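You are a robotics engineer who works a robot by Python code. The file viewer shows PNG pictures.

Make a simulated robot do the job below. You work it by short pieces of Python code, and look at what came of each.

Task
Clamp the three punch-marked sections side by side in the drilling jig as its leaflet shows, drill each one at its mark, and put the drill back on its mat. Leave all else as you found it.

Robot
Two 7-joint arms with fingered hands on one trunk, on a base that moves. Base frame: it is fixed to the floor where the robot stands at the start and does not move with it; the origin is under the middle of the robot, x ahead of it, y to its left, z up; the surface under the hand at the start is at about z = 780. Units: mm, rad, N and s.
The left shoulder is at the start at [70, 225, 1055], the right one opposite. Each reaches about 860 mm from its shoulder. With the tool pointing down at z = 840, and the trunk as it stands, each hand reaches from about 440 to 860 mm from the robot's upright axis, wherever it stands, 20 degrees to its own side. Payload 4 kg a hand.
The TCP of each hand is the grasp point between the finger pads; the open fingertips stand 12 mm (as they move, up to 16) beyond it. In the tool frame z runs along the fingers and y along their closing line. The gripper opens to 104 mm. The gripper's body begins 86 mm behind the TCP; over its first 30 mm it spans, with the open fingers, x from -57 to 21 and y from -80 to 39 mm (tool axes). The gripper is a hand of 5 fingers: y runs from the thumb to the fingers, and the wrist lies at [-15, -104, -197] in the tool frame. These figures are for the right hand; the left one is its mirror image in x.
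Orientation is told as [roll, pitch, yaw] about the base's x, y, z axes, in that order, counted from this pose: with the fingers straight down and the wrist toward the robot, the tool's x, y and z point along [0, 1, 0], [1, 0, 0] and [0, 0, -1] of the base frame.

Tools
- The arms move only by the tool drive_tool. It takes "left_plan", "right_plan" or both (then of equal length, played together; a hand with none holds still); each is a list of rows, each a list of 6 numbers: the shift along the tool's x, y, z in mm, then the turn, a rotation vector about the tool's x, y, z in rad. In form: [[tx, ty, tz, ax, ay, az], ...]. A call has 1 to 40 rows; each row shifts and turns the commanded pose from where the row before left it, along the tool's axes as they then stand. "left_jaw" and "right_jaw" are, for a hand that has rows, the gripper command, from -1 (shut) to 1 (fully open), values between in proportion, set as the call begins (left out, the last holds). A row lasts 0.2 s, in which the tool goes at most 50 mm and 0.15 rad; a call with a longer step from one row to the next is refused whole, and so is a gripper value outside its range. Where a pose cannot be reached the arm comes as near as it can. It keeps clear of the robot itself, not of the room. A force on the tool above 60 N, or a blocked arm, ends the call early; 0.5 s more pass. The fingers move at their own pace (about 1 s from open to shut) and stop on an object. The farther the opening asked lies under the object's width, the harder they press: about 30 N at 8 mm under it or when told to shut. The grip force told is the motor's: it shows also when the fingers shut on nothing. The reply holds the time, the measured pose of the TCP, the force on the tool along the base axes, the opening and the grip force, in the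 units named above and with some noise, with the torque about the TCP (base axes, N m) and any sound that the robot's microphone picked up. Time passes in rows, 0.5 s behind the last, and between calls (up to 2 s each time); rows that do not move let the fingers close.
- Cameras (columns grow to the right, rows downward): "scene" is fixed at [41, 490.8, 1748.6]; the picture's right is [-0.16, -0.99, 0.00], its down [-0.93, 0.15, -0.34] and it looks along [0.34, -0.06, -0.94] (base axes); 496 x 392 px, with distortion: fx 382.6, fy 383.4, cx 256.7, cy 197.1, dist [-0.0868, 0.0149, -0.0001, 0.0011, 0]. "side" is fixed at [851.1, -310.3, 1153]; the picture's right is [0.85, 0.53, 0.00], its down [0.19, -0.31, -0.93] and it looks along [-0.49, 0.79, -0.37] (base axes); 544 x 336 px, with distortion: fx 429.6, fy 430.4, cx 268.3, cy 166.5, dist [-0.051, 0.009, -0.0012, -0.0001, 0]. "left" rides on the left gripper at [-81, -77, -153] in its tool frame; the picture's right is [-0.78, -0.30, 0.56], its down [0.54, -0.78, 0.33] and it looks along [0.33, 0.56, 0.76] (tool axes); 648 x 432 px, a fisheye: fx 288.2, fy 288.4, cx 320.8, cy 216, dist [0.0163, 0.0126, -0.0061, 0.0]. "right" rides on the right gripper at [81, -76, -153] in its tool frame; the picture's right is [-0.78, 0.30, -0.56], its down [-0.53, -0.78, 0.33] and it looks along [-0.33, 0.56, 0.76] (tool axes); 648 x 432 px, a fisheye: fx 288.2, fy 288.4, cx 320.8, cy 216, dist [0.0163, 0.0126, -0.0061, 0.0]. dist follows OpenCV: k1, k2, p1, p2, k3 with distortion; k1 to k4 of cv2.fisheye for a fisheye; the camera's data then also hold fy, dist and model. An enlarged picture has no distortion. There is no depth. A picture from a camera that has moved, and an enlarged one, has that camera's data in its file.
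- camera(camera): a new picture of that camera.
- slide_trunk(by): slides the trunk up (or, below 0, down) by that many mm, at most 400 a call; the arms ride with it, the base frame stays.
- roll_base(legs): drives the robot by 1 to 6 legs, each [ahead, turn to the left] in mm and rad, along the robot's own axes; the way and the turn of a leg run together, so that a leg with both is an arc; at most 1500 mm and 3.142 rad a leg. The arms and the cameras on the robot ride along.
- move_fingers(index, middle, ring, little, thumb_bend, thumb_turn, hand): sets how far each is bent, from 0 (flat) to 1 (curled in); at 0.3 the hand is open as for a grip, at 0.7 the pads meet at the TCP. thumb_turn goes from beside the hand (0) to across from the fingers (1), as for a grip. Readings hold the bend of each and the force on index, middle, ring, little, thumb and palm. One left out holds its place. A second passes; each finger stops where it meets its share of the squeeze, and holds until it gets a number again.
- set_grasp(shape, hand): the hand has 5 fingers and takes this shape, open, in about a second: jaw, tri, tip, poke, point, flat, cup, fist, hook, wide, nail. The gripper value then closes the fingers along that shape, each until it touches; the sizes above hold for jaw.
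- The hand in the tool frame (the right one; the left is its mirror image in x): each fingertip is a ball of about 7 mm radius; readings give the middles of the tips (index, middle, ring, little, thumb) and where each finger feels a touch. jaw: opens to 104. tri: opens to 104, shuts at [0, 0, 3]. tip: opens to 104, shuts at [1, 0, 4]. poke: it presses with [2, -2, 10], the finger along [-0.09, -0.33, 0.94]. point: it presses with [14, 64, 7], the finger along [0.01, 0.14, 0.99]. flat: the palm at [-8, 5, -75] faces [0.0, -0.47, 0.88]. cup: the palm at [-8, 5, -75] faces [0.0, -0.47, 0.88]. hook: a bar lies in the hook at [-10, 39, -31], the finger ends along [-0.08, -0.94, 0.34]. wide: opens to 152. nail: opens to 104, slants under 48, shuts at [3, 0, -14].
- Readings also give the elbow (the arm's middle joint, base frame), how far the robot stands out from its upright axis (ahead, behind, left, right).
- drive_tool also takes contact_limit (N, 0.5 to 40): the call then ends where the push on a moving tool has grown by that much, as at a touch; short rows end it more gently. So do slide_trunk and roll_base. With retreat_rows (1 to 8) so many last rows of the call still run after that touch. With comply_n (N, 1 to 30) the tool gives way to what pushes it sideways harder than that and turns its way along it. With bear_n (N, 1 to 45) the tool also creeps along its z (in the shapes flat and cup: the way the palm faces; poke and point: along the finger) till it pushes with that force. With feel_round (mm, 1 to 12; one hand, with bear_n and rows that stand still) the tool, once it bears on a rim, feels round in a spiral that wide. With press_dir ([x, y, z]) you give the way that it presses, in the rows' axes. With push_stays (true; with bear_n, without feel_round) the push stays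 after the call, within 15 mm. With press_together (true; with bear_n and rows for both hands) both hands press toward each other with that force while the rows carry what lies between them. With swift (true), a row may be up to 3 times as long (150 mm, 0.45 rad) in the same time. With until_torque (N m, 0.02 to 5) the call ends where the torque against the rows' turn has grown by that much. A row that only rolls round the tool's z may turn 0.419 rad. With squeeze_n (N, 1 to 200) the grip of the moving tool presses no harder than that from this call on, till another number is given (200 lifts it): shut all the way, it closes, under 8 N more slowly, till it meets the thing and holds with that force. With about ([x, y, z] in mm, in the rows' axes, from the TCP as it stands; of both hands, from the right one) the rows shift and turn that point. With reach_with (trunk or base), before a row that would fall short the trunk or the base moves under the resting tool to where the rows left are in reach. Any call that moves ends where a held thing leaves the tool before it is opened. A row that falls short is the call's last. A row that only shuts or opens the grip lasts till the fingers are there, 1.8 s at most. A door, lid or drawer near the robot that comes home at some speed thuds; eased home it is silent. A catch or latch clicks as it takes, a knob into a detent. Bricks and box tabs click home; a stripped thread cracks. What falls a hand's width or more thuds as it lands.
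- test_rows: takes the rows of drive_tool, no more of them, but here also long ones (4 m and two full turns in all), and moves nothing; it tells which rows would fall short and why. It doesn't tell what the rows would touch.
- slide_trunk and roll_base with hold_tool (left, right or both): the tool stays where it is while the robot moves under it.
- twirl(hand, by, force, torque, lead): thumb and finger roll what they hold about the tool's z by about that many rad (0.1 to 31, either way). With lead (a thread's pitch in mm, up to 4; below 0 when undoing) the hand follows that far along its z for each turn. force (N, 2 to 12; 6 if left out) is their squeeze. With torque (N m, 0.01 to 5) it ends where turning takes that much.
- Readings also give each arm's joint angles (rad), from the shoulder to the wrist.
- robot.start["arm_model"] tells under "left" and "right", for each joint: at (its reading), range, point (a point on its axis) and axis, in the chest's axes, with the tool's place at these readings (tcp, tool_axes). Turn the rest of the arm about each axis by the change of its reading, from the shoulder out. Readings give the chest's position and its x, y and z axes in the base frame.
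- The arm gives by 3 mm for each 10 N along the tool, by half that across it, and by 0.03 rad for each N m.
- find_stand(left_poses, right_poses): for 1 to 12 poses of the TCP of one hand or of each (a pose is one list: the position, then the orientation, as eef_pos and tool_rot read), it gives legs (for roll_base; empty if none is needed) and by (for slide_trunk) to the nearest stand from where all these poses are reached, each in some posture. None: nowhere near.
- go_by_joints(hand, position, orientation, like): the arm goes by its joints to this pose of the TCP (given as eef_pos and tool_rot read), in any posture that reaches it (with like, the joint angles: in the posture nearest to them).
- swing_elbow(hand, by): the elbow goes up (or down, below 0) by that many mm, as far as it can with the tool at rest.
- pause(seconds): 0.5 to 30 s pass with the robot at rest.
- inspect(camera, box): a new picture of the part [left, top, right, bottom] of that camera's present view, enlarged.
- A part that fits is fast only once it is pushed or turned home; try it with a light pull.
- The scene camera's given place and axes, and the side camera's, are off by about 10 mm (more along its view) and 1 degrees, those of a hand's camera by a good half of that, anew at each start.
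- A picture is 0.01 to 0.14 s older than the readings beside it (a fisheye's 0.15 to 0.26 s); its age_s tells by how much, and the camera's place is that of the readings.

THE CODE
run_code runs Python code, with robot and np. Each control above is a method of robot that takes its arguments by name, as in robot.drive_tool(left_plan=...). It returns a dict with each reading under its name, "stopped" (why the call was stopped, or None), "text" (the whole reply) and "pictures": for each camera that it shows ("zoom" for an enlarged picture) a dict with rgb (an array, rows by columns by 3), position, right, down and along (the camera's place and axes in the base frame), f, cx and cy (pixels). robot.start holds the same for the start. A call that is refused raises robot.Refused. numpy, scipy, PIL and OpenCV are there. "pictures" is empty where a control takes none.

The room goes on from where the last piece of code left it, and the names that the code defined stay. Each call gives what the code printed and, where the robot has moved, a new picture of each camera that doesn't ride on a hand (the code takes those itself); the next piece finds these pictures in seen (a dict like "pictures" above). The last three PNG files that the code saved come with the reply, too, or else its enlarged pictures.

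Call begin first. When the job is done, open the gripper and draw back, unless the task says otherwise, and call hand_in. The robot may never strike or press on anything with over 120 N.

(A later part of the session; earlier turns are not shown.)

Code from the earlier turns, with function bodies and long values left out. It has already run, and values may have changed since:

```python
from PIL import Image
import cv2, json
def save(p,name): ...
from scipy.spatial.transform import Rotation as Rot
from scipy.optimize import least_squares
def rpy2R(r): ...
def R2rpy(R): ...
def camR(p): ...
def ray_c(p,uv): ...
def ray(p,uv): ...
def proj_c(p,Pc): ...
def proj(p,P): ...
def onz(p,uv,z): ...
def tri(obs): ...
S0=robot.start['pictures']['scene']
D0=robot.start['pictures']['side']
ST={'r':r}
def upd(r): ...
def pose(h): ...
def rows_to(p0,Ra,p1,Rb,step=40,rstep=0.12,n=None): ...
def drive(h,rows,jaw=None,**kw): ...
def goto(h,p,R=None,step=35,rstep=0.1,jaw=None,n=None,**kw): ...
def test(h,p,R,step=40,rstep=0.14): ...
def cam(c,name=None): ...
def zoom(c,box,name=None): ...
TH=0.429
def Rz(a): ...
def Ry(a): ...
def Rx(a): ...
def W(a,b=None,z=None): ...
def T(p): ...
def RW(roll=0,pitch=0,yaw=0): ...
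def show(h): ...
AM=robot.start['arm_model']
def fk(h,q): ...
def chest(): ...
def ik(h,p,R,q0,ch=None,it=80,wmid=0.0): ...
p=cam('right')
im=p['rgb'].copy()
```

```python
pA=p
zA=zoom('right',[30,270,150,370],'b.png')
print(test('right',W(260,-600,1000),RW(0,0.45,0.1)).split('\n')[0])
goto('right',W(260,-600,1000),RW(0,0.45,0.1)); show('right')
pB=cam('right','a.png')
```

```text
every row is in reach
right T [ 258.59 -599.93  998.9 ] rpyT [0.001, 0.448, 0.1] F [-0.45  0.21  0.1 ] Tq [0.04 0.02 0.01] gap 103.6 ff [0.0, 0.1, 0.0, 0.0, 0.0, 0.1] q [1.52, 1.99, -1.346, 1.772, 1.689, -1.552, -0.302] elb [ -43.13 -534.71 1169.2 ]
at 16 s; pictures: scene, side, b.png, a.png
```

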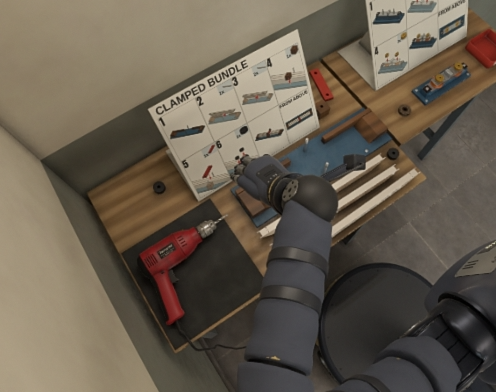

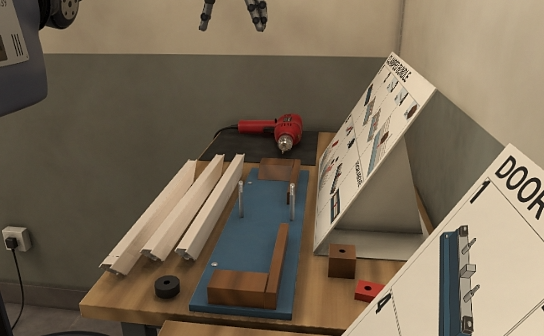

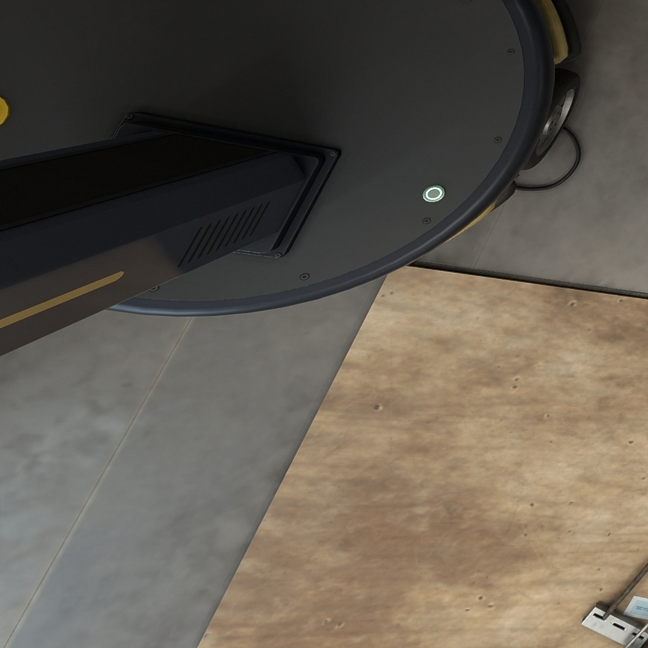

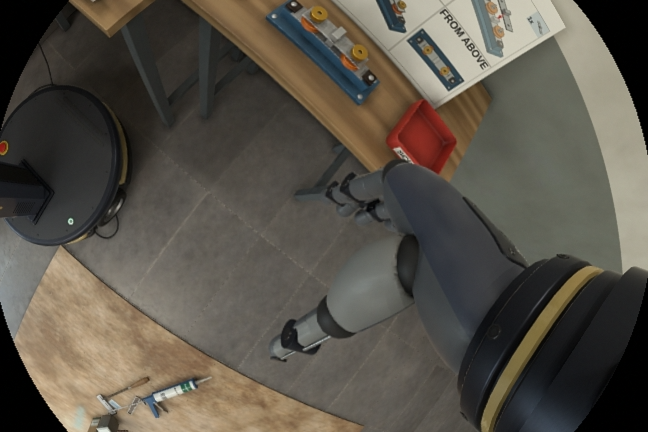

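```python
for a,b in [((85,319),(62,246)),((400,384),(363,425)),((252,385),(211,377))]:
    X,e=tri([(pA,a),(pB,b)]); print(T(X),e,T(onz(pA,a,0)),T(onz(pB,b,0)))
print(T(onz(pA,(69,430),0)),T(onz(pB,(15,345),0)))
zB=zoom('right',[40,200,140,300],'b.png')
print('cord',T(onz(pB,(110,237),0)))
print('base edge',[T(onz(pB,u,220)) for u in [(120,170),(60,243),(50,86)]])
```

```text
[-291.44 -103.61  -24.63] [1.7, 1.7] [-282.6  -110.79    0.  ] [-278.65 -112.02    0.  ]
[ -374.54 -2129.12  -186.54] [4.2, 4.2] [ -289.32 -1923.11     0.  ] [ -292.82 -1907.35     0.  ]
[-380.76 -956.59   -9.74] [0.5, 0.5] [-375.92 -953.6     0.  ] [-375.53 -952.44    0.  ]
[-945.14  -88.28    0.  ] [-869.66 -109.47    0.  ]
cord [-107.95 -268.1     0.  ]
base edge [array([ 146.87, -211.26,  220.  ]), array([-177.05, -177.15,  220.  ]), array([186.17, 225.18, 220.  ])]
at 16 s; pictures: b.png
```

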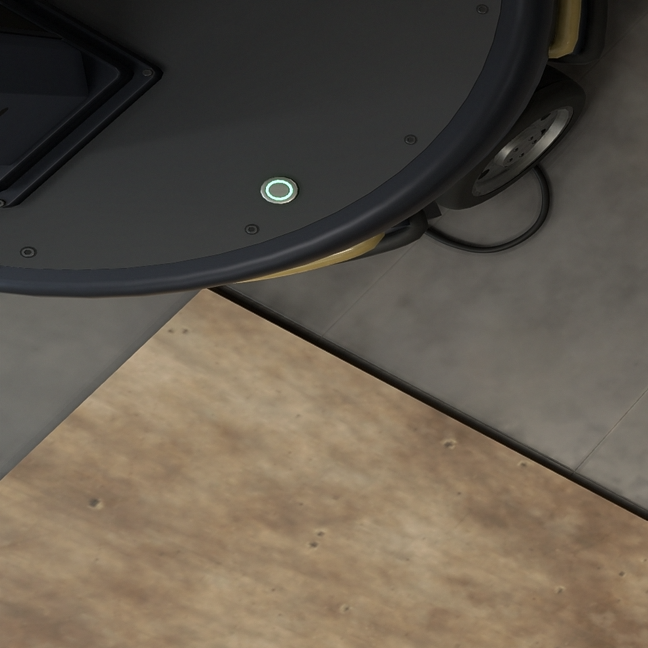

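```python
goto('right',W(450,-200,1100),RW())
X,e=tri([(D0,(403,55)),(S0,(44,160))]); print('corner',T(X),e)
# plane intersection of the band's top edge with its height
for uv in [(250,55),(100,55)]: print(T(onz(D0,uv,X[2])))
for uv in [(100,263),(170,390)]: print(T(onz(S0,uv,X[2])))
print('floor/wall',T(onz(D0,(50,305),0)))
for by in (0,):
    print(robot.find_stand(right_poses=[list(W(350,20,800))+[0,0,TH],list(W(560,20,810))+[0,0,TH],list(W(350,20,800))+[0,0,TH+3.14]])['text'])
upd(robot.slide_trunk(by=140,hold_tool='both')); show('left'); show('right'); print(ST['r']['chest position'],ST['r']['stands out'])
```

```text
err 4.3 0.005
corner [847.44 624.43 986.57] [24.0, 24.0]
[425.84 670.23 986.57]
[-35.28 630.55 986.57]
[533.51 616.08 986.57]
[250.85 614.98 986.57]
floor/wall [-403.54  622.11    0.  ]
legs: []
by: 0.0
left T [ 448.98  260.11 1100.6 ] rpyT [0.002, -0.001, 0.002] F [ 0.77 -0.24  0.1 ] Tq [0.03 0.02 0.  ] gap 103.6 ff [0.0, 0.0, 0.0, 0.1, 0.0, 0.0] q [-0.553, 2.152, 0.401, 2.367, 1.023, -0.848, 1.461] elb [ 180.6   495.81 1441.3 ]
right T [ 446.86 -197.69 1100.4 ] rpyT [0.001, 0.003, 0.005] F [-0.43  0.75  0.1 ] Tq [-0.01 -0.    0.05] gap 103.6 ff [0.0, 0.0, 0.0, 0.0, 0.0, 0.0] q [1.403, 1.084, -1.361, 2.391, 0.946, -1.485, 1.295] elb [ 241.23 -507.09 1267.5 ]
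[0.8, 0.3, 1291.2] [526.0, 270.0, 576.0, 574.0]
at 21 s; pictures: scene, side
```

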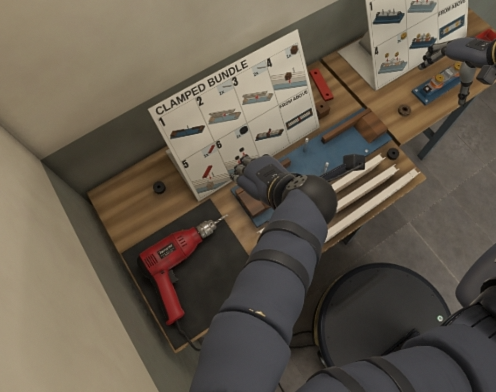

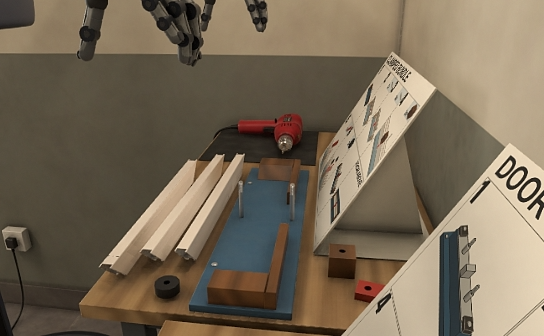

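```python
upd(robot.roll_base(legs=[[0,-1.45],[70,0],[0,1.45]]))
r=ST['r']; print(r['robot x, y, heading'],T(r['chest position']),r['chest axes'],r['stands out'],r['time']); show('left'); show('right')
```

```text
[35.5, -62.5, 0.39] [   5.85  -69.43 1292.5 ] [[0.9252, 0.3795, 0.0], [-0.3795, 0.9252, -0.0005], [-0.0002, 0.0005, 1.0]] [526.0, 270.0, 576.0, 573.0] 29.5
left T [ 466.58  171.9  1100.9 ] rpyT [0.0, 0.001, -0.045] F [-0.6   0.61 -0.7 ] Tq [0.02 0.   0.03] gap 103.6 ff [0.0, 0.0, 0.0, 0.0, 0.0, 0.0] q [-0.552, 2.154, 0.401, 2.365, 1.033, -0.846, 1.456] elb [ 211.36  419.28 1445.4 ]
right T [ 443.23 -286.64 1100.9 ] rpyT [0.001, 0.004, -0.04] F [-0.53 -0.2   0.3 ] Tq [0.01 0.   0.  ] gap 103.6 ff [0.1, 0.1, 0.0, 0.1, 0.0, 0.0] q [1.403, 1.086, -1.358, 2.393, 0.948, -1.489, 1.295] elb [ 227.61 -586.64 1267.7 ]
at 29 s; pictures: scene, side
```

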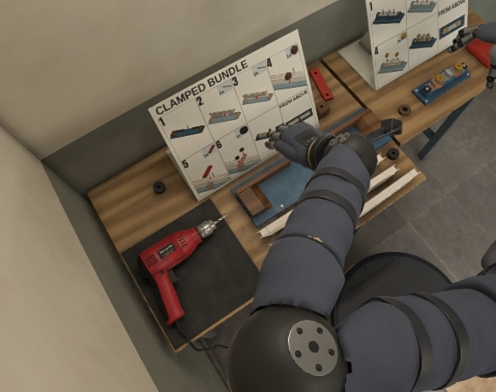

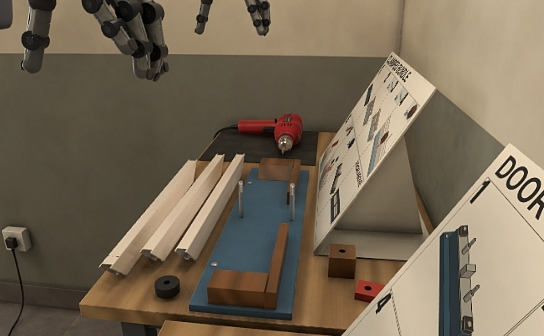

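```python
goto('left',W(430,400,1080),RW(0,0,0.2)); show('left')
def boxof(p,pts,m=6):
    u=proj(p,np.array([W(x) for x in pts])); x0,y0=u.min(0)-m; x1,y1=u.max(0)+m
    H,Wd=p['rgb'].shape[:2]
    return [max(0,x0),max(0,y0),min(Wd,x1),min(H,y1)]
VIEWS=[]
def settle(t=0.5): return upd(robot.pause(seconds=t))
def view(h):
    settle(); p=cam(h); d={'full':p,'zooms':[]}
    for pts in ([(650,-40,800),(650,150,800),(770,150,1020),(770,-40,1020)],[(650,340,800),(650,150,800),(770,150,1020),(770,340,1020)]):
        b=boxof(p,pts,0)
        if b[2]-b[0]>30 and b[3]-b[1]>30:
            try: d['zooms'].append(zoom(h,b))
            except robot.Refused as e: print(e)
    VIEWS.append(d); return d
PR=[(450,-100,1000,0,0,0),(480,-50,980,0,0,0.6),(500,-100,1000,0,0,1.1),(520,50,1000,0,-0.4,0.4),(450,100,950,0.3,-0.2,0.3),(480,-150,950,-0.2,-0.3,0.7),(480,120,1000,0,0,0),(520,0,930,0,-0.5,0.8)]
for P in PR:
    t=test('right',W(P[:3]),RW(*P[3:])).split('\n')[0]
    if 'every row' not in t: print(P,t); continue
    goto('right',W(P[:3]),RW(*P[3:])); view('right'); show('right')
def sheet(ps,name,cols=3,s=0.5):
    ims=[cv2.resize(p['rgb'] if isinstance(p,dict) else p,None,fx=s,fy=s,interpolation=cv2.INTER_AREA) for p in ps]
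    h=max(i.shape[0] for i in ims); w=max(i.shape[1] for i in ims); rws=(len(ims)+cols-1)//cols
    o=np.zeros((h*rws,w*cols,3),np.uint8)
    for k,i in enumerate(ims): o[k//cols*h:k//cols*h+i.shape[0],k%cols*w:k%cols*w+i.shape[1]]=i
    Image.fromarray(o).save(name)
sheet([v['full'] for v in VIEWS],'a.png',3,0.6)
sheet([z for v in VIEWS for z in v['zooms']],'b.png',4,0.4)
```

```text
left T [ 430.6   400.48 1080.3 ] rpyT [0.0, -0.001, 0.202] F [ 0.26  0.32 -0.1 ] Tq [ 0.02 -0.01  0.  ] gap 103.6 ff [0.0, 0.0, 0.0, 0.0, 0.0, 0.0] q [0.284, 2.093, -0.733, 2.147, 1.187, -0.478, 0.974] elb [  68.98  448.66 1444.9 ]
  err 2.2 0.002
right T [ 449.81  -98.2  1001.6 ] rpyT [0.001, -0.002, 0.0] F [ 0.18 -1.29 -2.1 ] Tq [ 0.01 -0.    0.01] gap 103.6 ff [0.0, 0.0, 0.1, 0.0, 0.0, 0.1] q [1.232, 0.419, -1.569, 2.131, 0.588, -1.663, 1.618] elb [ 354.99 -424.75 1190.7 ]
  err 2.8 0.008
right T [480.48 -52.3  978.5 ] rpyT [0.003, -0.002, 0.603] F [-0.55  0.47 -0.2 ] Tq [ 0.02 -0.01  0.01] gap 103.6 ff [0.1, 0.0, 0.0, 0.0, 0.1, 0.0] q [1.276, 0.436, -1.623, 1.937, 0.717, -1.114, 1.025] elb [ 356.75 -431.72 1202.6 ]
  err 2.1 0.006
right T [ 501.08  -99.11 1002.  ] rpyT [-0.003, 0.005, 1.097] F [-0.55  0.47 -0.2 ] Tq [-0.    0.01  0.01] gap 103.6 ff [0.1, 0.0, 0.0, 0.0, 0.0, 0.1] q [1.426, 0.6, -1.676, 1.836, 1.302, -0.791, 0.168] elb [ 341.12 -479.11 1249.3 ]
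  err 2.2 0.007
right T [518.86  48.91 998.2 ] rpyT [0.003, -0.404, 0.402] F [-0.22 -0.23  0.4 ] Tq [-0.    0.02  0.  ] gap 103.6 ff [0.0, 0.1, 0.1, 0.1, 0.0, 0.1] q [1.047, 0.168, -1.539, 1.817, 0.056, -1.269, 1.314] elb [ 353.13 -344.18 1130.3 ]
  err 2.4 0.008
right T [448.7   99.14 951.4 ] rpyT [0.298, -0.196, 0.297] F [ 0.2  -0.53  0.4 ] Tq [-0.04 -0.01  0.02] gap 103.6 ff [0.0, 0.1, 0.1, 0.0, 0.0, 0.0] q [0.895, 0.098, -1.508, 1.784, 0.148, -1.21, 1.459] elb [ 327.26 -318.05 1086.6 ]
right T [ 480.37 -150.89  951.2 ] rpyT [-0.195, -0.302, 0.697] F [0.74 0.65 0.6 ] Tq [ 0.05  0.01 -0.02] gap 103.6 ff [0.0, 0.0, 0.0, 0.0, 0.0, 0.0] q [1.063, 0.803, -1.672, 2.155, 0.077, -0.902, 1.07] elb [ 269.34 -533.15 1174.8 ]
  err 3.2 0.006
right T [481.71 120.11 997.4 ] rpyT [-0.006, 0.001, 0.002] F [ 0.98 -0.01 -0.9 ] Tq [-0.03  0.03  0.  ] gap 103.6 ff [0.0, 0.0, 0.0, 0.1, 0.0, 0.1] q [1.194, -0.267, -1.52, 1.384, 0.538, -1.644, 1.532] elb [ 363.35 -201.17 1177.  ]
  err 3.6 0.002
right T [518.87   2.28 927.6 ] rpyT [0.002, -0.502, 0.797] F [-0.11 -0.72 -0.9 ] Tq [ 0.01 -0.02  0.02] gap 103.6 ff [0.1, 0.0, 0.0, 0.0, 0.0, 0.1] q [1.086, 0.44, -1.756, 1.761, -0.168, -0.581, 1.428] elb [ 333.48 -433.06 1144.8 ]
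at 51 s; pictures: scene, side, a.png, b.png
```

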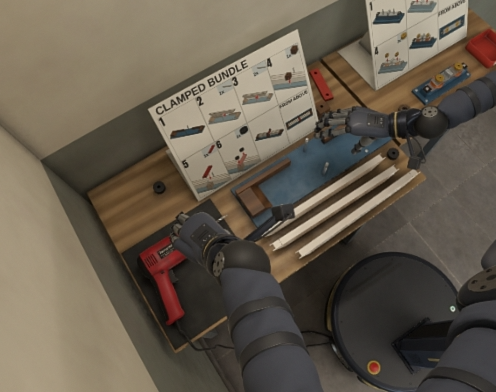

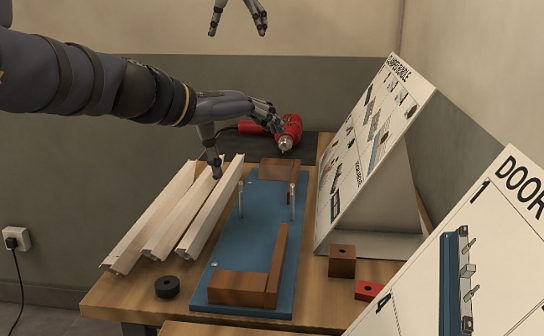

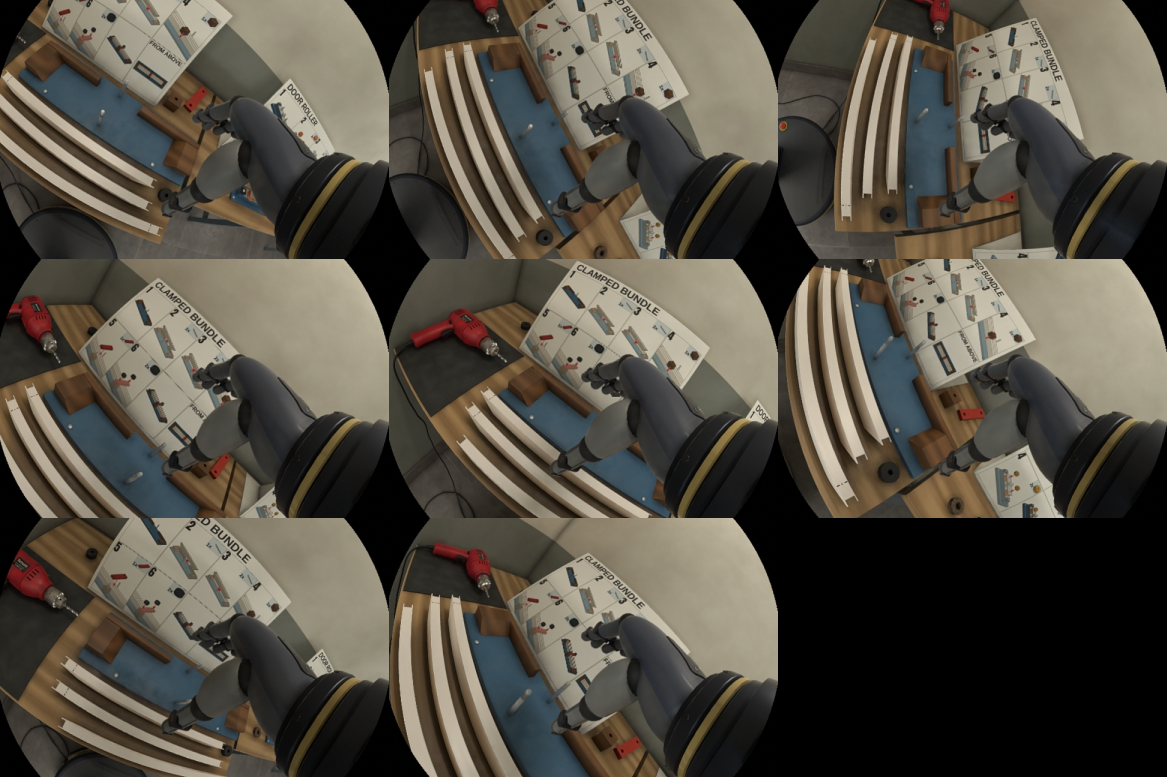

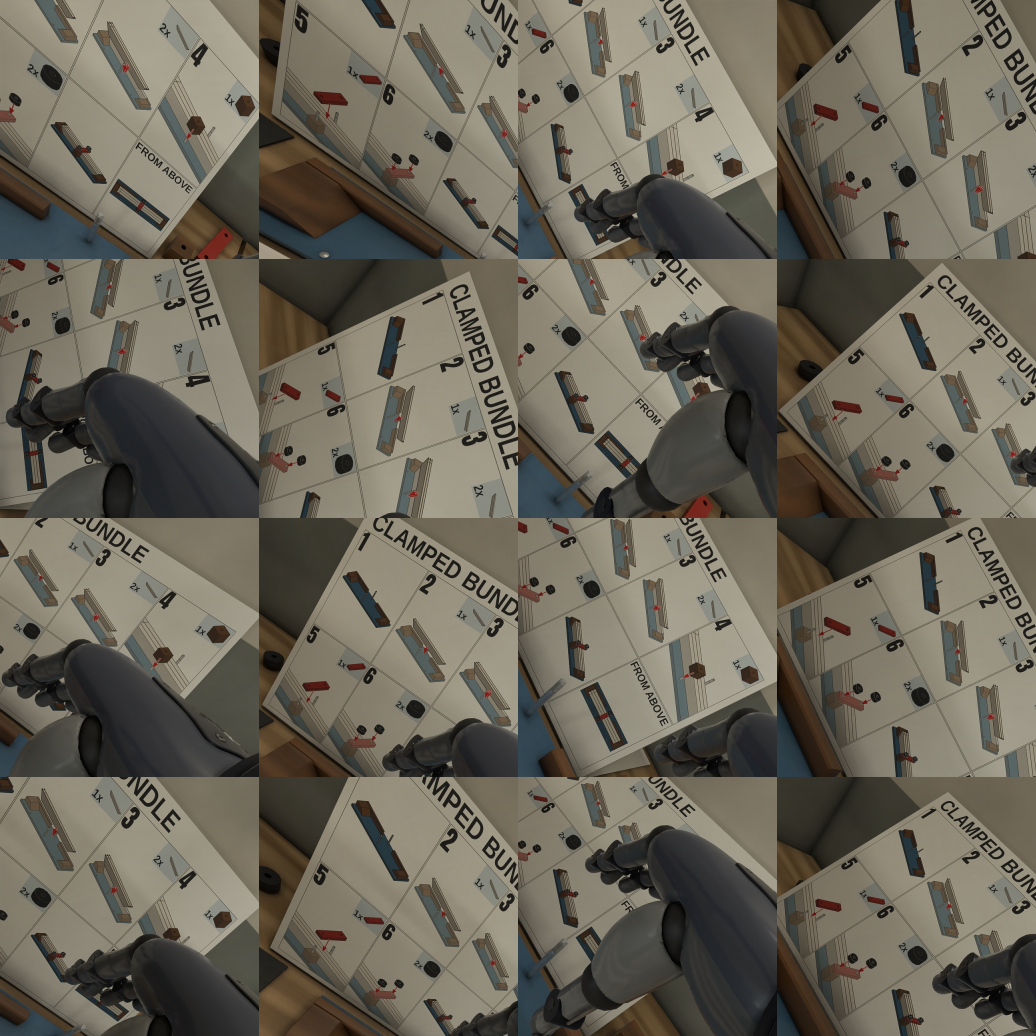

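```python
goto('right',W(480,-100,1020),RW(0,0,0.4)); goto('right',W(430,-350,1080),RW(0,0,0)); show('right')
PL=[(450,350,1000,0,0,0),(480,300,980,0,0,-0.6),(500,330,1000,0,0,-1.0),(520,200,1000,0,-0.4,-0.4),(450,150,950,-0.3,-0.2,-0.3),(480,380,970,0.2,-0.3,-0.7),(520,250,950,0,-0.5,-0.8),(480,100,1000,0,0,0),(500,30,980,0,-0.2,0.4)]
n0=len(VIEWS)
for P in PL:
    t=test('left',W(P[:3]),RW(*P[3:])).split('\n')[0]
    if 'every row' not in t: print(P,t); continue
    goto('left',W(P[:3]),RW(*P[3:])); view('left'); show('left')
sheet([v['full'] for v in VIEWS[n0:]],'a.png',3,0.6)
```

```text
right T [ 430.09 -349.03 1079.4 ] rpyT [0.007, -0.002, -0.002] F [ 0.24  0.77 -0.3 ] Tq [-0.02 -0.    0.  ] gap 103.6 ff [0.0, 0.0, 0.0, 0.1, 0.0, 0.0] q [1.782, 1.349, -1.833, 2.414, 0.976, -1.187, 1.161] elb [ 144.5  -618.56 1301.  ]
  err 4.0 0.007
left T [ 448.79  346.96 1002.3 ] rpyT [0.001, 0.002, 0.006] F [-0.07  0.8   0.2 ] Tq [-0.01  0.   -0.01] gap 103.6 ff [0.1, 0.0, 0.1, 0.1, 0.0, 0.0] q [0.182, 1.792, -0.672, 2.126, 0.901, -0.552, 0.963] elb [ 103.32  476.39 1356.1 ]
left T [480.01 298.37 980.5 ] rpyT [-0.004, -0.007, -0.608] F [-0.15  0.4   0.1 ] Tq [ 0.   -0.01 -0.06] gap 103.6 ff [0.0, 0.0, 0.0, 0.0, 0.0, 0.0] q [0.093, 1.468, -0.389, 1.909, 1.546, -0.693, -0.279] elb [ 122.48  478.84 1256.5 ]
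left T [ 499.89  329.09 1000.  ] rpyT [0.003, 0.007, -0.998] F [-0.44 -0.24  1.2 ] Tq [-0.01 -0.   -0.01] gap 103.6 ff [0.1, 0.0, 0.1, 0.0, 0.1, 0.1] q [0.325, 1.279, -0.358, 1.625, 1.785, -1.14, -0.918] elb [ 149.16  463.12 1204.  ]
left T [519.26 201.47 998.9 ] rpyT [-0.004, -0.4, -0.399] F [ 0.09 -0.04  0.3 ] Tq [-0.   -0.01  0.04] gap 103.6 ff [0.0, 0.0, 0.0, 0.0, 0.1, 0.0] q [-0.098, 1.126, -0.183, 2.131, 0.696, -0.571, 0.41] elb [ 102.71  447.64 1149.8 ]
left T [449.44 150.05 951.2 ] rpyT [-0.295, -0.202, -0.299] F [-0.74  0.56  0.6 ] Tq [-0.    0.01  0.05] gap 103.6 ff [0.0, 0.0, 0.0, 0.0, 0.1, 0.0] q [-0.176, 1.093, -0.241, 2.187, 0.833, -0.634, 0.513] elb [  88.79  445.1  1139.6 ]
left T [479.57 380.83 968.6 ] rpyT [0.196, -0.297, -0.703] F [-0.17 -0.14 -0.1 ] Tq [ 0.01 -0.04  0.  ] gap 103.6 ff [0.1, 0.0, 0.0, 0.0, 0.1, 0.1] q [-0.213, 1.766, -0.565, 1.756, 0.56, 0.33, 0.632] elb [ 128.34  477.48 1346.1 ]
left T [520.39 251.31 950.5 ] rpyT [0.006, -0.502, -0.803] F [-1.29 -0.18 -0.4 ] Tq [-0.01  0.02 -0.01] gap 103.6 ff [0.0, 0.0, 0.1, 0.0, 0.1, 0.0] q [-1.148, 2.018, 0.188, 1.695, 1.082, 0.644, 0.349] elb [ 238.27  442.05 1333.3 ]
(480, 100, 1000, 0, 0, 0) left hand would fall short: row 5, 6, 7 (row 5: joint 2, 5 at its end (1 is at the shoulder); short by 10.0 mm and 0.052 rad; another posture of the arm reaches the last pose; with reach_with the robot looks for a place from which the rows are in reach)
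(500, 30, 980, 0, -0.2, 0.4) left hand would fall short: row 5, 6, 7, 8, 9 (row 5: joint 1, 2, 5 at its end (1 is at the shoulder); short by 10.0 mm and 0.052 rad; another posture of the arm reaches the last pose; with reach_with the robot looks for a place from which the rows are in reach)
at 70 s; pictures: scene, side, a.png
```

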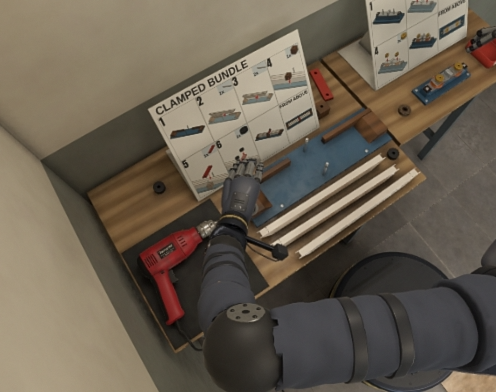

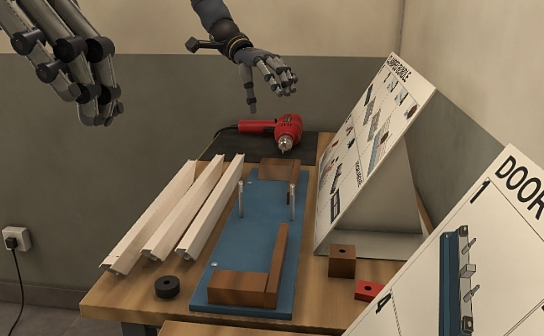

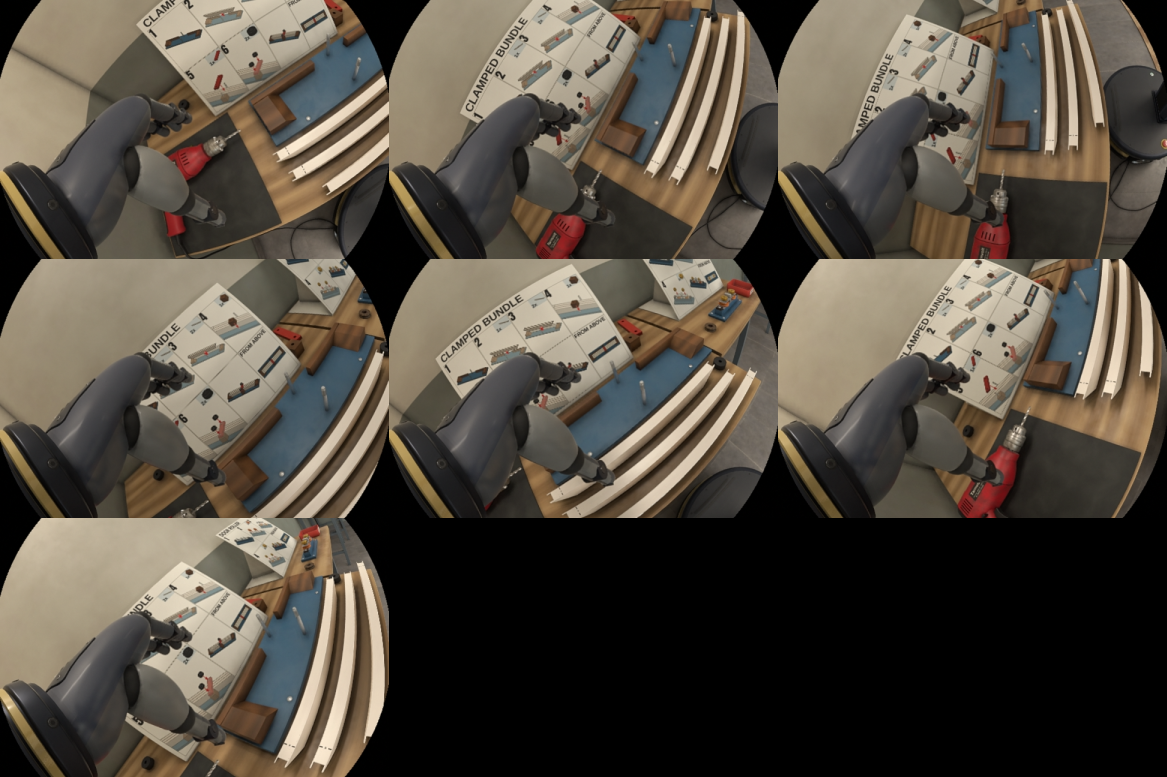

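```python
CAL={'left':np.zeros(6),'right':np.zeros(6),'scene':np.zeros(6),'side':np.zeros(6)}
def cor(p,c=None,name=None):
    if p.get('corrected'): return p
    c=CAL[name or p['hand']] if c is None else c
    R=camR(p); q=dict(p); q['position']=np.array(p['position'])+R@c[:3]
    R2=R@Rot.from_rotvec(c[3:]).as_matrix(); q['right'],q['down'],q['along']=R2.T; q['corrected']=True
    return q
def ortho(p,O,ex,ey,w,h,s):
    xs,ys=np.meshgrid(np.arange(int(w*s))/s,np.arange(int(h*s))/s)
    P=O+xs[...,None]*ex+ys[...,None]*ey
    Pc=(P.reshape(-1,3)-p['position'])@camR(p)
    u=proj_c(p,Pc); 
    if p.get('model')!='fisheye': u[Pc[:,2]<=0]=-10
    u=u.reshape(xs.shape+(2,)).astype(np.float32)
    return cv2.remap(p['rgb'],u[...,0],u[...,1],cv2.INTER_CUBIC),u
LO=W(783,360,1035); Lex=W(0,-1,0); Ley=W(-145,0,-257); Ley/=np.linalg.norm(Ley)
sift=cv2.SIFT_create(contrastThreshold=0.02)
def feats(p,s=1.5):
    im,u=ortho(p,LO,Lex,Ley,420,297,s)
    g=cv2.cvtColor(im,cv2.COLOR_RGB2GRAY); m=cv2.erode((g>0).astype(np.uint8),np.ones((9,9)))
    k=sift.detect(g,m); seen_=set(); kk=[]
    for x in k:
        if x.pt in seen_: continue
        seen_.add(x.pt); x.angle=0; kk.append(x)
    kk,d=sift.compute(g,kk)
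    xy=np.array([x.pt for x in kk])
    if len(xy)<10: return None
    uv=proj(p,LO+xy[:,:1]/s*Lex+xy[:,1:]/s*Ley)
    return dict(p=p,xy=xy/s,d=d,rays=np.array([ray_c(p,x) for x in uv]),im=im)
FE=[]
for i,v in enumerate(VIEWS):
    for z in v['zooms']:
        f=feats(z)
        if f: f['v']=i; FE.append(f)
def match(f,g,maxd=40):
    ms=cv2.BFMatcher().knnMatch(f['d'],g['d'],k=2)
    ij=np.array([(m.queryIdx,m.trainIdx) for m,n in ms if m.distance<0.75*n.distance and np.linalg.norm(f['xy'][m.queryIdx]-g['xy'][m.trainIdx])<maxd])
    if len(ij)<20: return None
    H,inl=cv2.findHomography(f['xy'][ij[:,0]],g['xy'][ij[:,1]],cv2.RANSAC,0.5)
    if H is None or inl.sum()<18: return None
    return ij[inl.ravel()>0]
PAIRS=[]
rng=np.random.default_rng(0)
for i in range(len(FE)):
    for j in range(i):
        if FE[i]['v']==FE[j]['v']: continue
        ij=match(FE[i],FE[j])
        if ij is not None: PAIRS.append((i,j,ij[rng.permutation(len(ij))[:40]]))
print(len(FE),len(PAIRS))
Ln=np.cross(Lex,Ley)
def hit(f,idx,c,n,d0):
    q=cor(f['p'],c); D=f['rays'][idx]@camR(q).T; o=q['position']
    return o+D*((d0-o@n)/(D@n))[:,None]
def resid(x,per=False):
    n=Ln+x[12]*Lex+x[13]*Ley; n=n/np.linalg.norm(n); d0=n@(LO+200*Lex+150*Ley)+x[14]
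    C={'left':x[:6],'right':x[6:12]}
    Hs=[hit(f,slice(None),C[f['p']['hand']],n,d0) for f in FE]
    out=[(Hs[i][ij[:,0]]-Hs[j][ij[:,1]])@np.array([Lex,Ley]).T for i,j,ij in PAIRS]
    if per: return out
    return np.concatenate([o.ravel() for o in out])
x0=np.zeros(15); print('before',resid(x0).std())
sol=least_squares(resid,x0,loss='soft_l1',f_scale=0.7,x_scale=[1,1,1,.003,.003,.003]*2+[.01,.01,1])
print('after',resid(sol.x).std()); print(np.round(sol.x,4).tolist())
out=resid(sol.x,True)
for v in range(len(VIEWS)):
    e=[o.mean(0)*(1 if FE[i]['v']==v else -1) for o,(i,j,_) in zip(out,PAIRS) if v in(FE[i]['v'],FE[j]['v'])]
    print(v,len(e),np.mean(e,0))
```

```text
30 402
before 6.702739023374857
after 0.8587237422004766
[-1.3295, 1.9843, 9.5909, 0.0017, -0.0044, -0.0007, 2.0365, 2.0117, -6.4334, 0.0014, 0.0133, -0.0118, -0.0008, 0.0046, -3.0341]
0 54 [-0.02 -0.2 ]
1 56 [0.56 0.21]
2 55 [-0.88  0.71]
3 54 [-0.51  0.54]
4 52 [ 0.5  -0.15]
5 56 [ 0.08 -0.25]
6 55 [0.17 0.23]
7 54 [ 0.62 -0.55]
8 55 [-0.03 -0.71]
9 56 [0.45 1.22]
10 54 [-1.09  0.13]
11 53 [-0.02  0.19]
12 44 [ 0.93 -1.26]
13 56 [ 0.27 -0.1 ]
14 50 [-0.94 -0.32]
at 70 s; pictures: none, as the robot has not moved
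```

```python
CAL['left']=sol.x[:6].copy(); CAL['right']=sol.x[6:12].copy()
def omap(p,a0,a1,b0,b1,z,s,grid=10,lab=True,gain=1.0):
    """top view: up = +a, left = +b"""
    p=cor(p) if 'hand' in p else p
    im,_=ortho(p,W(a1,b1,z),W(0,-1,0),W(-1,0,0),b1-b0,a1-a0,s)
    im=np.clip(im.astype(float)*gain,0,255).astype(np.uint8)
    if grid:
        ov=im.copy()
        for a in np.arange(np.ceil(a0/grid)*grid,a1+.01,grid):
            y=int(round((a1-a)*s)); cv2.line(ov,(0,y),(im.shape[1],y),(0,255,255),1)
        for b in np.arange(np.ceil(b0/grid)*grid,b1+.01,grid):
            x=int(round((b1-b)*s)); cv2.line(ov,(x,0),(x,im.shape[0]),(0,255,255),1)
        im=cv2.addWeighted(ov,0.25,im,0.75,0)
        if lab:
            for a in np.arange(np.ceil(a0/grid)*grid,a1+.01,grid):
                cv2.putText(im,'%d'%a,(1,int((a1-a)*s)-2),cv2.FONT_HERSHEY_PLAIN,0.8,(255,255,0),1)
            for b in np.arange(np.ceil(b0/grid)*grid,b1+.01,grid):
                cv2.putText(im,'%d'%b,(int((b1-b)*s)+1,10),cv2.FONT_HERSHEY_PLAIN,0.8,(255,255,0),1)
    return im
for k,nm in((0,'a.png'),(2,'b.png'),(11,'c.png')):
    Image.fromarray(omap(VIEWS[k]['full'],300,800,-200,300,810,2,50,gain=1.3)).save(nm)
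```

```text
at 70 s; pictures: a.png, b.png, c.png
```

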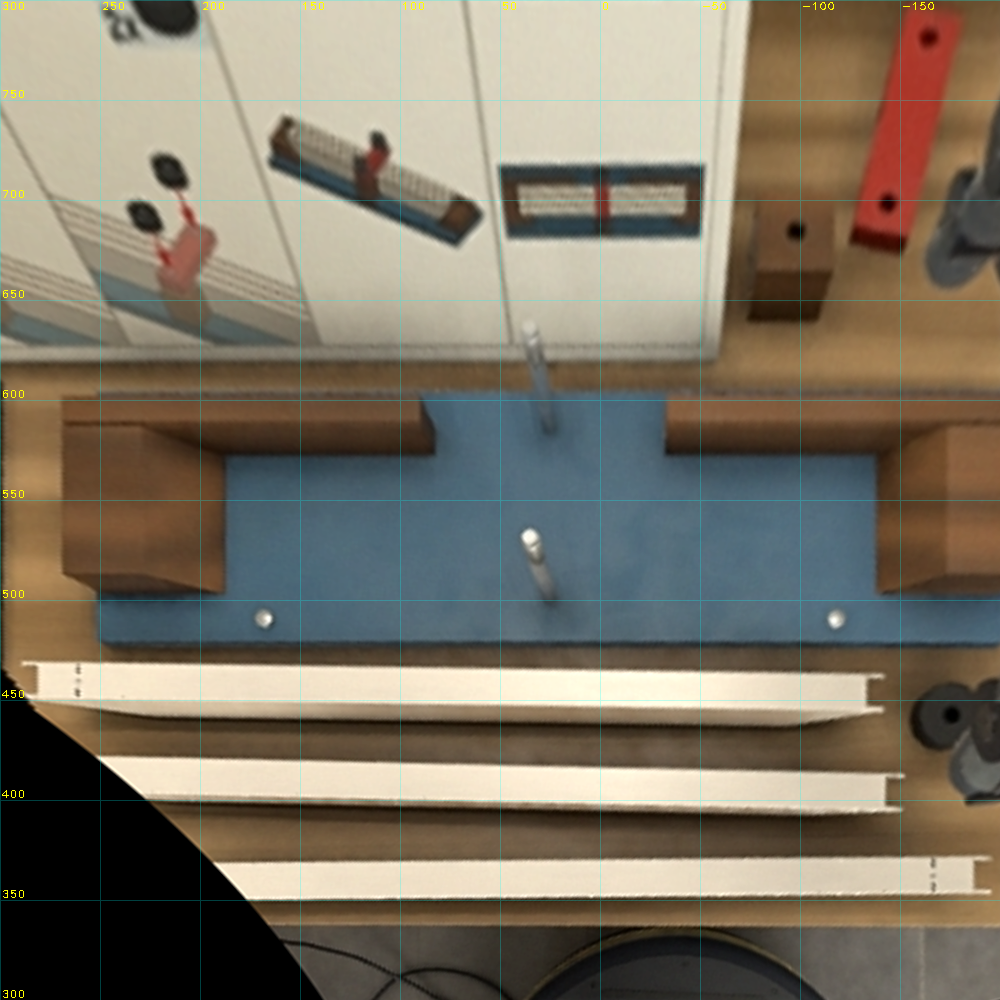

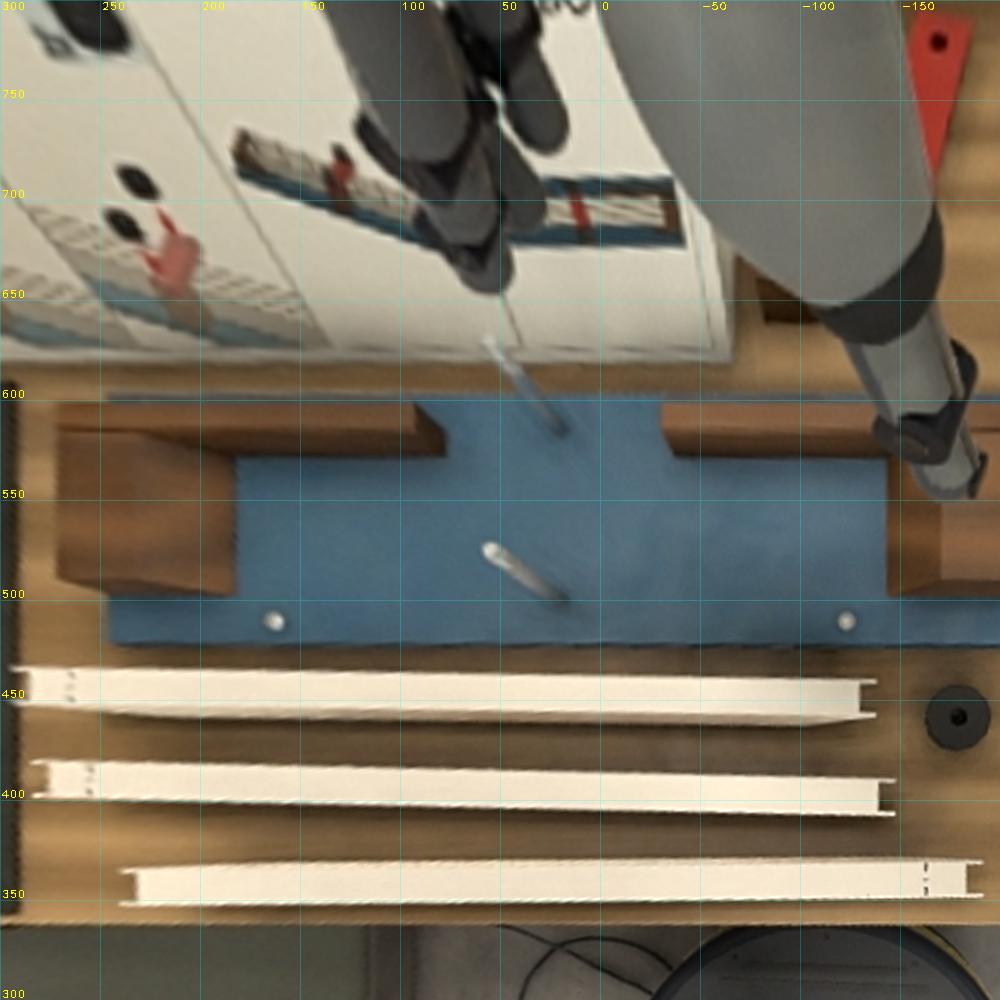

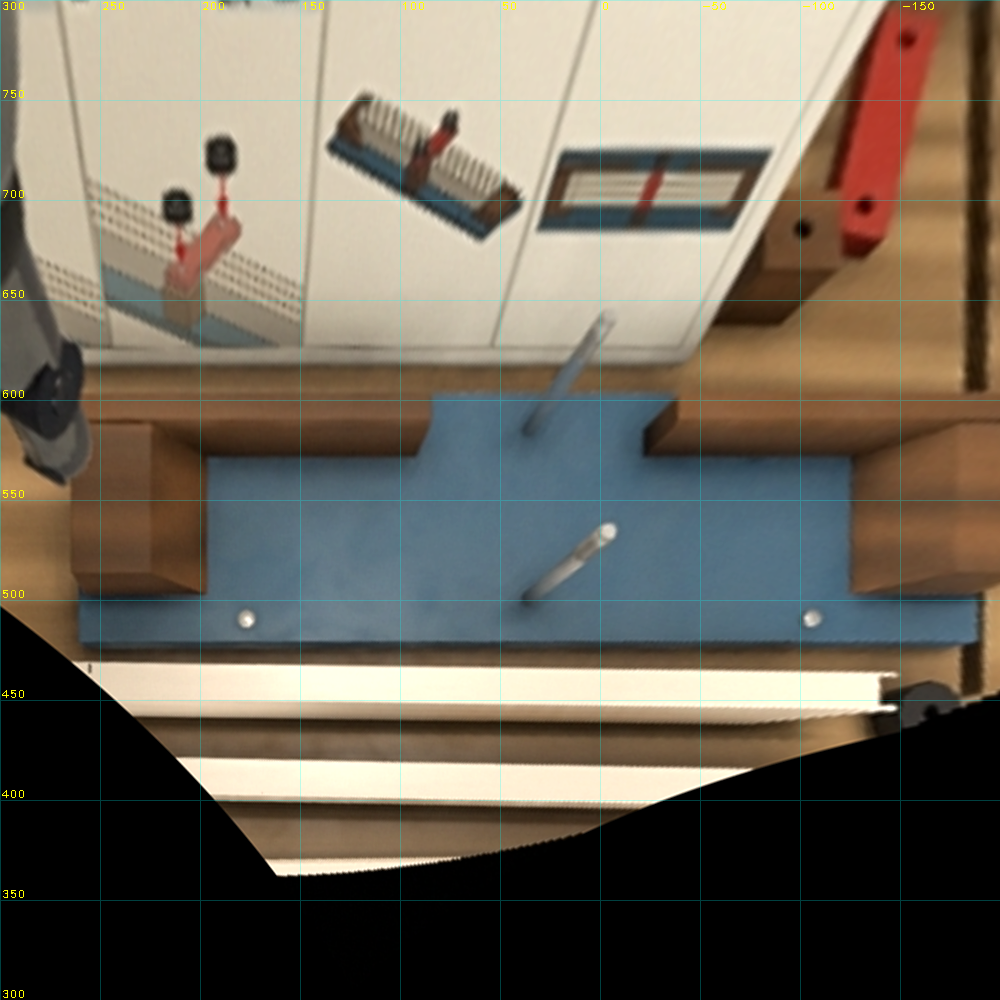

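```python
def trim(obs):
    """obs: (picture, (a,b,z)) rays through T points"""
    A=np.zeros((3,3)); bb=np.zeros(3); rs=[]
    for p,X in obs:
        o=T((cor(p) if 'hand' in p else p)['position']); d=np.array(X,float)-o; d/=np.linalg.norm(d); M=np.eye(3)-np.outer(d,d); A+=M; bb+=M@o; rs.append((o,d))
    X=np.linalg.solve(A,bb); return X,[round(float(np.linalg.norm(np.cross(X-o,d))),1) for o,d in rs]
def px(x,y): return (800-y/2,300-x/2,810)
F=[VIEWS[k]['full'] for k in (0,2,11)]
pts={'studN top':[(530,537),(490,550),(609,531)],'studF top':[(530,328),(487,341),(607,318)],'studN base':[(550,597),(563,597),(528,597)],'studF base':[(549,430),(562,430),(529,430)],
'screwL':[(264,619),(274,621),(247,619)],'screwR':[(837,619),(847,621),(812,619)],
'fenceL top corner':[(420,423),(415,431),(432,420)],'fenceL base':[(436,455),(446,457),(418,457)],'fenceR base':[(666,455),(675,457),(645,456)],
'wedgeL foot':[(226,594),(235,596),(206,593)],'wedgeR foot':[(878,593),(889,595),(851,591)],'wedgeL top':[(143,575),(142,582),(151,573)],'wedgeR top':[(947,575),(942,582),(962,573)],
'block hole':[(796,231),None,(802,229)],'bar h1':[(888,203),None,(864,206)],'bar h2':[(929,37),(939,41),(907,39)],'nutR':[(951,715),(958,717),(932,712)],
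's1 R far tip':[(884,676),(876,682),(896,675)],'s1 R near tip':[(884,710),(876,715),(896,708)],'s1 L far tip':[(22,663),(12,668),None],'s1 mark':[(78,680),(70,685),None],
's2 R far':[(904,776),(895,781),None],'s2 R near':[(902,810),(895,815),None],'s3 R far':[(990,858),(982,862),None],'s3 R near':[(990,892),(982,896),None],'s3 mark':[(933,875),(926,879),None]}
for n,u in pts.items():
    print(n,*trim([(f,px(*x)) for f,x in zip(F,u) if x]))
for f in F: print(T(cor(f)['position']))
```

```text
studN top [506.7   27.35 861.39] [0.7, 1.3, 0.6]
studF top [595.31  27.93 861.62] [1.2, 1.0, 0.4]
studN base [508.42  27.08 791.34] [0.3, 1.0, 0.8]
studF base [595.86  27.31 792.57] [0.4, 1.1, 1.1]
screwL [495.21 176.13 795.01] [0.6, 1.4, 0.9]
screwR [ 496.08 -123.06  792.42] [0.7, 1.6, 1.1]
fenceL top corner [581.51  87.05 819.66] [0.8, 2.1, 1.3]
fenceL base [580.58  86.41 795.  ] [0.6, 1.2, 0.6]
fenceR base [581.08 -33.17 794.44] [0.6, 1.4, 1.0]
wedgeL foot [509.   197.47 793.55] [0.9, 1.7, 1.4]
wedgeR foot [ 510.73 -145.14  790.82] [0.5, 2.0, 1.9]
wedgeL top [508.88 223.23 816.84] [0.8, 2.1, 1.4]
wedgeR top [ 508.07 -169.77  818.88] [0.8, 2.0, 1.2]
block hole [681.05 -97.07 814.06] [0.2, 0.2]
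bar h1 [ 715.54 -150.36  792.38] [0.3, 0.3]
bar h2 [ 800.42 -171.12  793.56] [0.4, 1.8, 1.5]
nutR [ 445.08 -180.72  797.47] [0.4, 1.8, 1.7]
s1 R far tip [ 458.86 -138.13  819.2 ] [0.8, 1.6, 1.1]
s1 R near tip [ 442.67 -138.16  819.17] [0.6, 1.5, 1.3]
s1 L far tip [463.07 274.07 826.62] [0.6, 0.6]
s1 mark [455.57 249.48 823.99] [0.7, 0.7]
s2 R far [ 409.51 -146.83  823.89] [0.8, 0.8]
s2 R near [ 393.29 -146.91  821.27] [0.9, 0.9]
s3 R far [ 370.34 -188.87  822.41] [0.6, 0.6]
s3 R near [ 353.95 -188.86  822.45] [0.6, 0.6]
s3 mark [ 362.07 -161.97  821.05] [0.6, 0.6]
[ 367.87  -18.12 1160.14]
[ 391.14 -134.62 1159.39]
[ 377.79  179.72 1106.56]
at 70 s; pictures: none, as the robot has not moved
```

```python
def margin(h,q):
    rg=np.array(AM[h]['range']); return np.minimum(q-rg[:,0],rg[:,1]-q).min()
def postures(h,p,R,n=30,ch=None,seed=0,pr=True):
    rg=np.array(AM[h]['range']); g=np.random.default_rng(seed); out=[]
    for k in range(n):
        q0=rg[:,0]+g.random(7)*(rg[:,1]-rg[:,0])
        q,e,er,pts=ik(h,p,R,q0,ch,wmid=0.15)
        if e<1 and er<0.01 and not any(np.abs(q-o[0]).max()<0.35 for o in out): out.append((q,margin(h,q),T(pts[3])))
    out.sort(key=lambda o:-o[1])
    if pr:
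        for o in out: print(o[0],round(o[1],2),'elbow',o[2])
    return out
_=postures('left',W(450,350,1000),RW())
print()
_=postures('right',W(450,40,815),RW())
print()
_=postures('right',W(362,0,815),RW(0,0,np.pi))
print()
_=postures('left',W(362,40,815),RW(0,0,np.pi))
```

```text
[ 0.28  1.77 -0.75  2.12 -2.21  0.57 -2.23] 0.4 elbow [  97.36  478.32 1345.65]
[ 0.88  1.71 -1.27  2.12  0.97 -0.67  0.78] 0.4 elbow [  81.97  482.42 1312.16]
[ 0.18  1.8  -0.67  2.12  0.91 -0.54  0.95] 0.4 elbow [ 102.06  476.48 1354.56]
[-0.27  0.88  0.43  2.12  0.87 -1.33  0.21] 0.4 elbow [  58.42  412.8  1088.89]
[-0.58  1.2   0.48  2.12 -2.17  1.02 -2.68] 0.32 elbow [  51.76  465.44 1189.62]
[ 1.98 -0.04  2.25  2.12 -0.94 -1.13 -2.27] 0.31 elbow [ 393.03  144.05 1410.28]
[ 1.99  1.74 -2.26  2.12 -2.15  0.81 -2.5 ] 0.31 elbow [  65.18  481.33 1262.99]
[ 2.04  1.75 -2.3   2.12  0.99 -0.82  0.63] 0.26 elbow [  64.18  480.94 1259.39]
[ 0.12  0.32  0.63  2.12 -2.61  1.78  2.84] 0.16 elbow [141.81 264.8  985.33]
[ 1.61 -0.25  1.93  2.12  2.34  1.48  1.16] 0.16 elbow [ 406.73   77.57 1297.69]
[-0.56  2.43 -0.47  2.12  2.51  0.35 -0.16] 0.13 elbow [ 239.08  367.66 1488.98]
[2.22 0.21 2.45 2.12 2.15 0.83 0.62] 0.11 elbow [ 351.59  222.7  1473.22]

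[ 0.53 -0.05 -1.3   1.43 -0.12 -1.43  1.28] 0.35 elbow [ 240.28 -267.24 1011.01]
[ 1.24 -0.17 -2.15  1.43  0.6  -1.24  2.04] 0.23 elbow [ 371.1  -237.67 1176.1 ]
[ 0.24 -0.19 -0.94  1.43 -0.43 -1.34  0.95] 0.21 elbow [ 158.77 -221.41  982.46]
[ 0.17 -0.25 -0.85  1.43  2.63  1.3  -2.28] 0.15 elbow [ 137.89 -203.99  981.71]
[ 1.06 -0.08 -1.93  1.43 -2.73  1.35 -1.3 ] 0.13 elbow [ 350.51 -264.69 1124.23]
[ 1.41 -0.3  -2.37  1.43 -2.37  1.1  -0.92] 0.1 elbow [ 375.58 -198.43 1225.96]

[ 0.97 -0.11 -1.61  1.02 -1.52  1.58  1.1 ] 0.29 elbow [ 337.39 -251.32 1106.5 ]
[ 0.74 -0.15 -1.2   1.02  1.19 -1.82 -2.09] 0.19 elbow [ 292.83 -238.66 1056.78]

[ 1.07  0.5  -1.75  1.53 -1.43  1.45  1.05] 0.56 elbow [ 351.18  281.6  1143.87]
[ 1.31  0.41 -2.12  1.53 -1.16  1.21  0.98] 0.45 elbow [ 385.59  257.   1202.22]
[ 0.84  0.5  -1.42  1.53  1.51 -1.66 -2.09] 0.35 elbow [ 315.68  283.86 1094.25]
[ 0.8   0.49 -1.36  1.53 -1.68  1.7   1.05] 0.31 elbow [ 308.02  282.17 1084.52]
at 70 s; pictures: none, as the robot has not moved
```

```python
def handpts(h):
    P=[(x,y,z) for x in(-58,24) for y in(-68,74) for z in(11,-40)]+[(x,y,-110) for x in(-58,24) for y in(-90,39)]+[(81+dx,-76+dy,-153+dz) for dx in(-20,20) for dy in(-20,20) for dz in(-20,20)]
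    P=np.array(P,float)
    if h=='left': P[:,0]*=-1
    return P
def envdist(P):
    """P in T frame -> rough distance to wall, leaflets, table things"""
    a,b,z=P.T
    d={'wallL':618-b,'wallB':845-a}
    def leaf(b0,b1,a0):
        s=((a-a0)*145+(z-780)*257)/295.; n=(-(a-a0)*257+(z-780)*145)/295.
        return np.sqrt(np.maximum(0,np.maximum(b0-b,b-b1))**2+np.maximum(0,n)**2+np.maximum(0,z-1038)**2)
    d['leaf1']=leaf(-60,362,636); d['leaf2']=leaf(-715,-288,640)
    d['table']=np.sqrt(np.maximum(0,325-a)**2+np.maximum(0,z-865)**2)
    return {k:round(float(v.min())) for k,v in d.items()}
def jpath(h,q1,q0=None,extra=None):
    q0=np.array(ST['r'][h+'_joint angles'] if q0 is None else q0); cp,cR=chest(); best={}
    for t in np.linspace(0,1,25):
        P,R,pts,_=fk(h,q0+(np.array(q1)-q0)*t)
        hp=handpts(h) if extra is None else np.r_[handpts(h),extra]
        H=((hp@R.T+P)@cR.T+cp)@Rz(-TH).T
        A=np.array([pts[3]+(pts[5]-pts[3])*s for s in np.linspace(0,1,5)]); A=(A@cR.T+cp)@Rz(-TH).T
        d=envdist(H); d2=envdist(A)
        for k in d: best[k]=min(best.get(k,1e9),d[k],d2[k]-65)
    return best
def gojoints(h,p,R,like):
    return upd(robot.go_by_joints(hand=h,position=[float(x) for x in p],orientation=[float(x) for x in R2rpy(R)],like=[float(x) for x in like]))
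goto('left',W(490,270,1010),RW(0,-0.5,-0.8)); show('left')
q,e,er,pts=ik('left',W(460,370,1020),RW(),[0.6,0.7,-0.8,2.1,0.6,-1.3,1.0]); print(q,e,er,T(pts[3]),jpath('left',q))
```

```text
err 2.6 0.005
left T [ 489.63  267.47 1009.8 ] rpyT [-0.002, -0.505, -0.799] F [-0.19  0.31  0.6 ] Tq [-0.01  0.03 -0.01] gap 103.6 ff [0.0, 0.0, 0.0, 0.0, 0.0, 0.0] q [-0.656, 1.97, -0.211, 1.847, 0.946, 0.621, 0.478] elb [ 189.79  454.11 1380.8 ]
[ 0.15  1.85 -0.62  2.06  1.08 -0.49  0.81] 0.022232257503707456 6.0949365850977824e-05 [ 102.31  472.92 1374.14] {'wallL': 80, 'wallB': 255, 'leaf1': 160, 'leaf2': 539, 'table': 103}
at 70 s; pictures: scene, side
```

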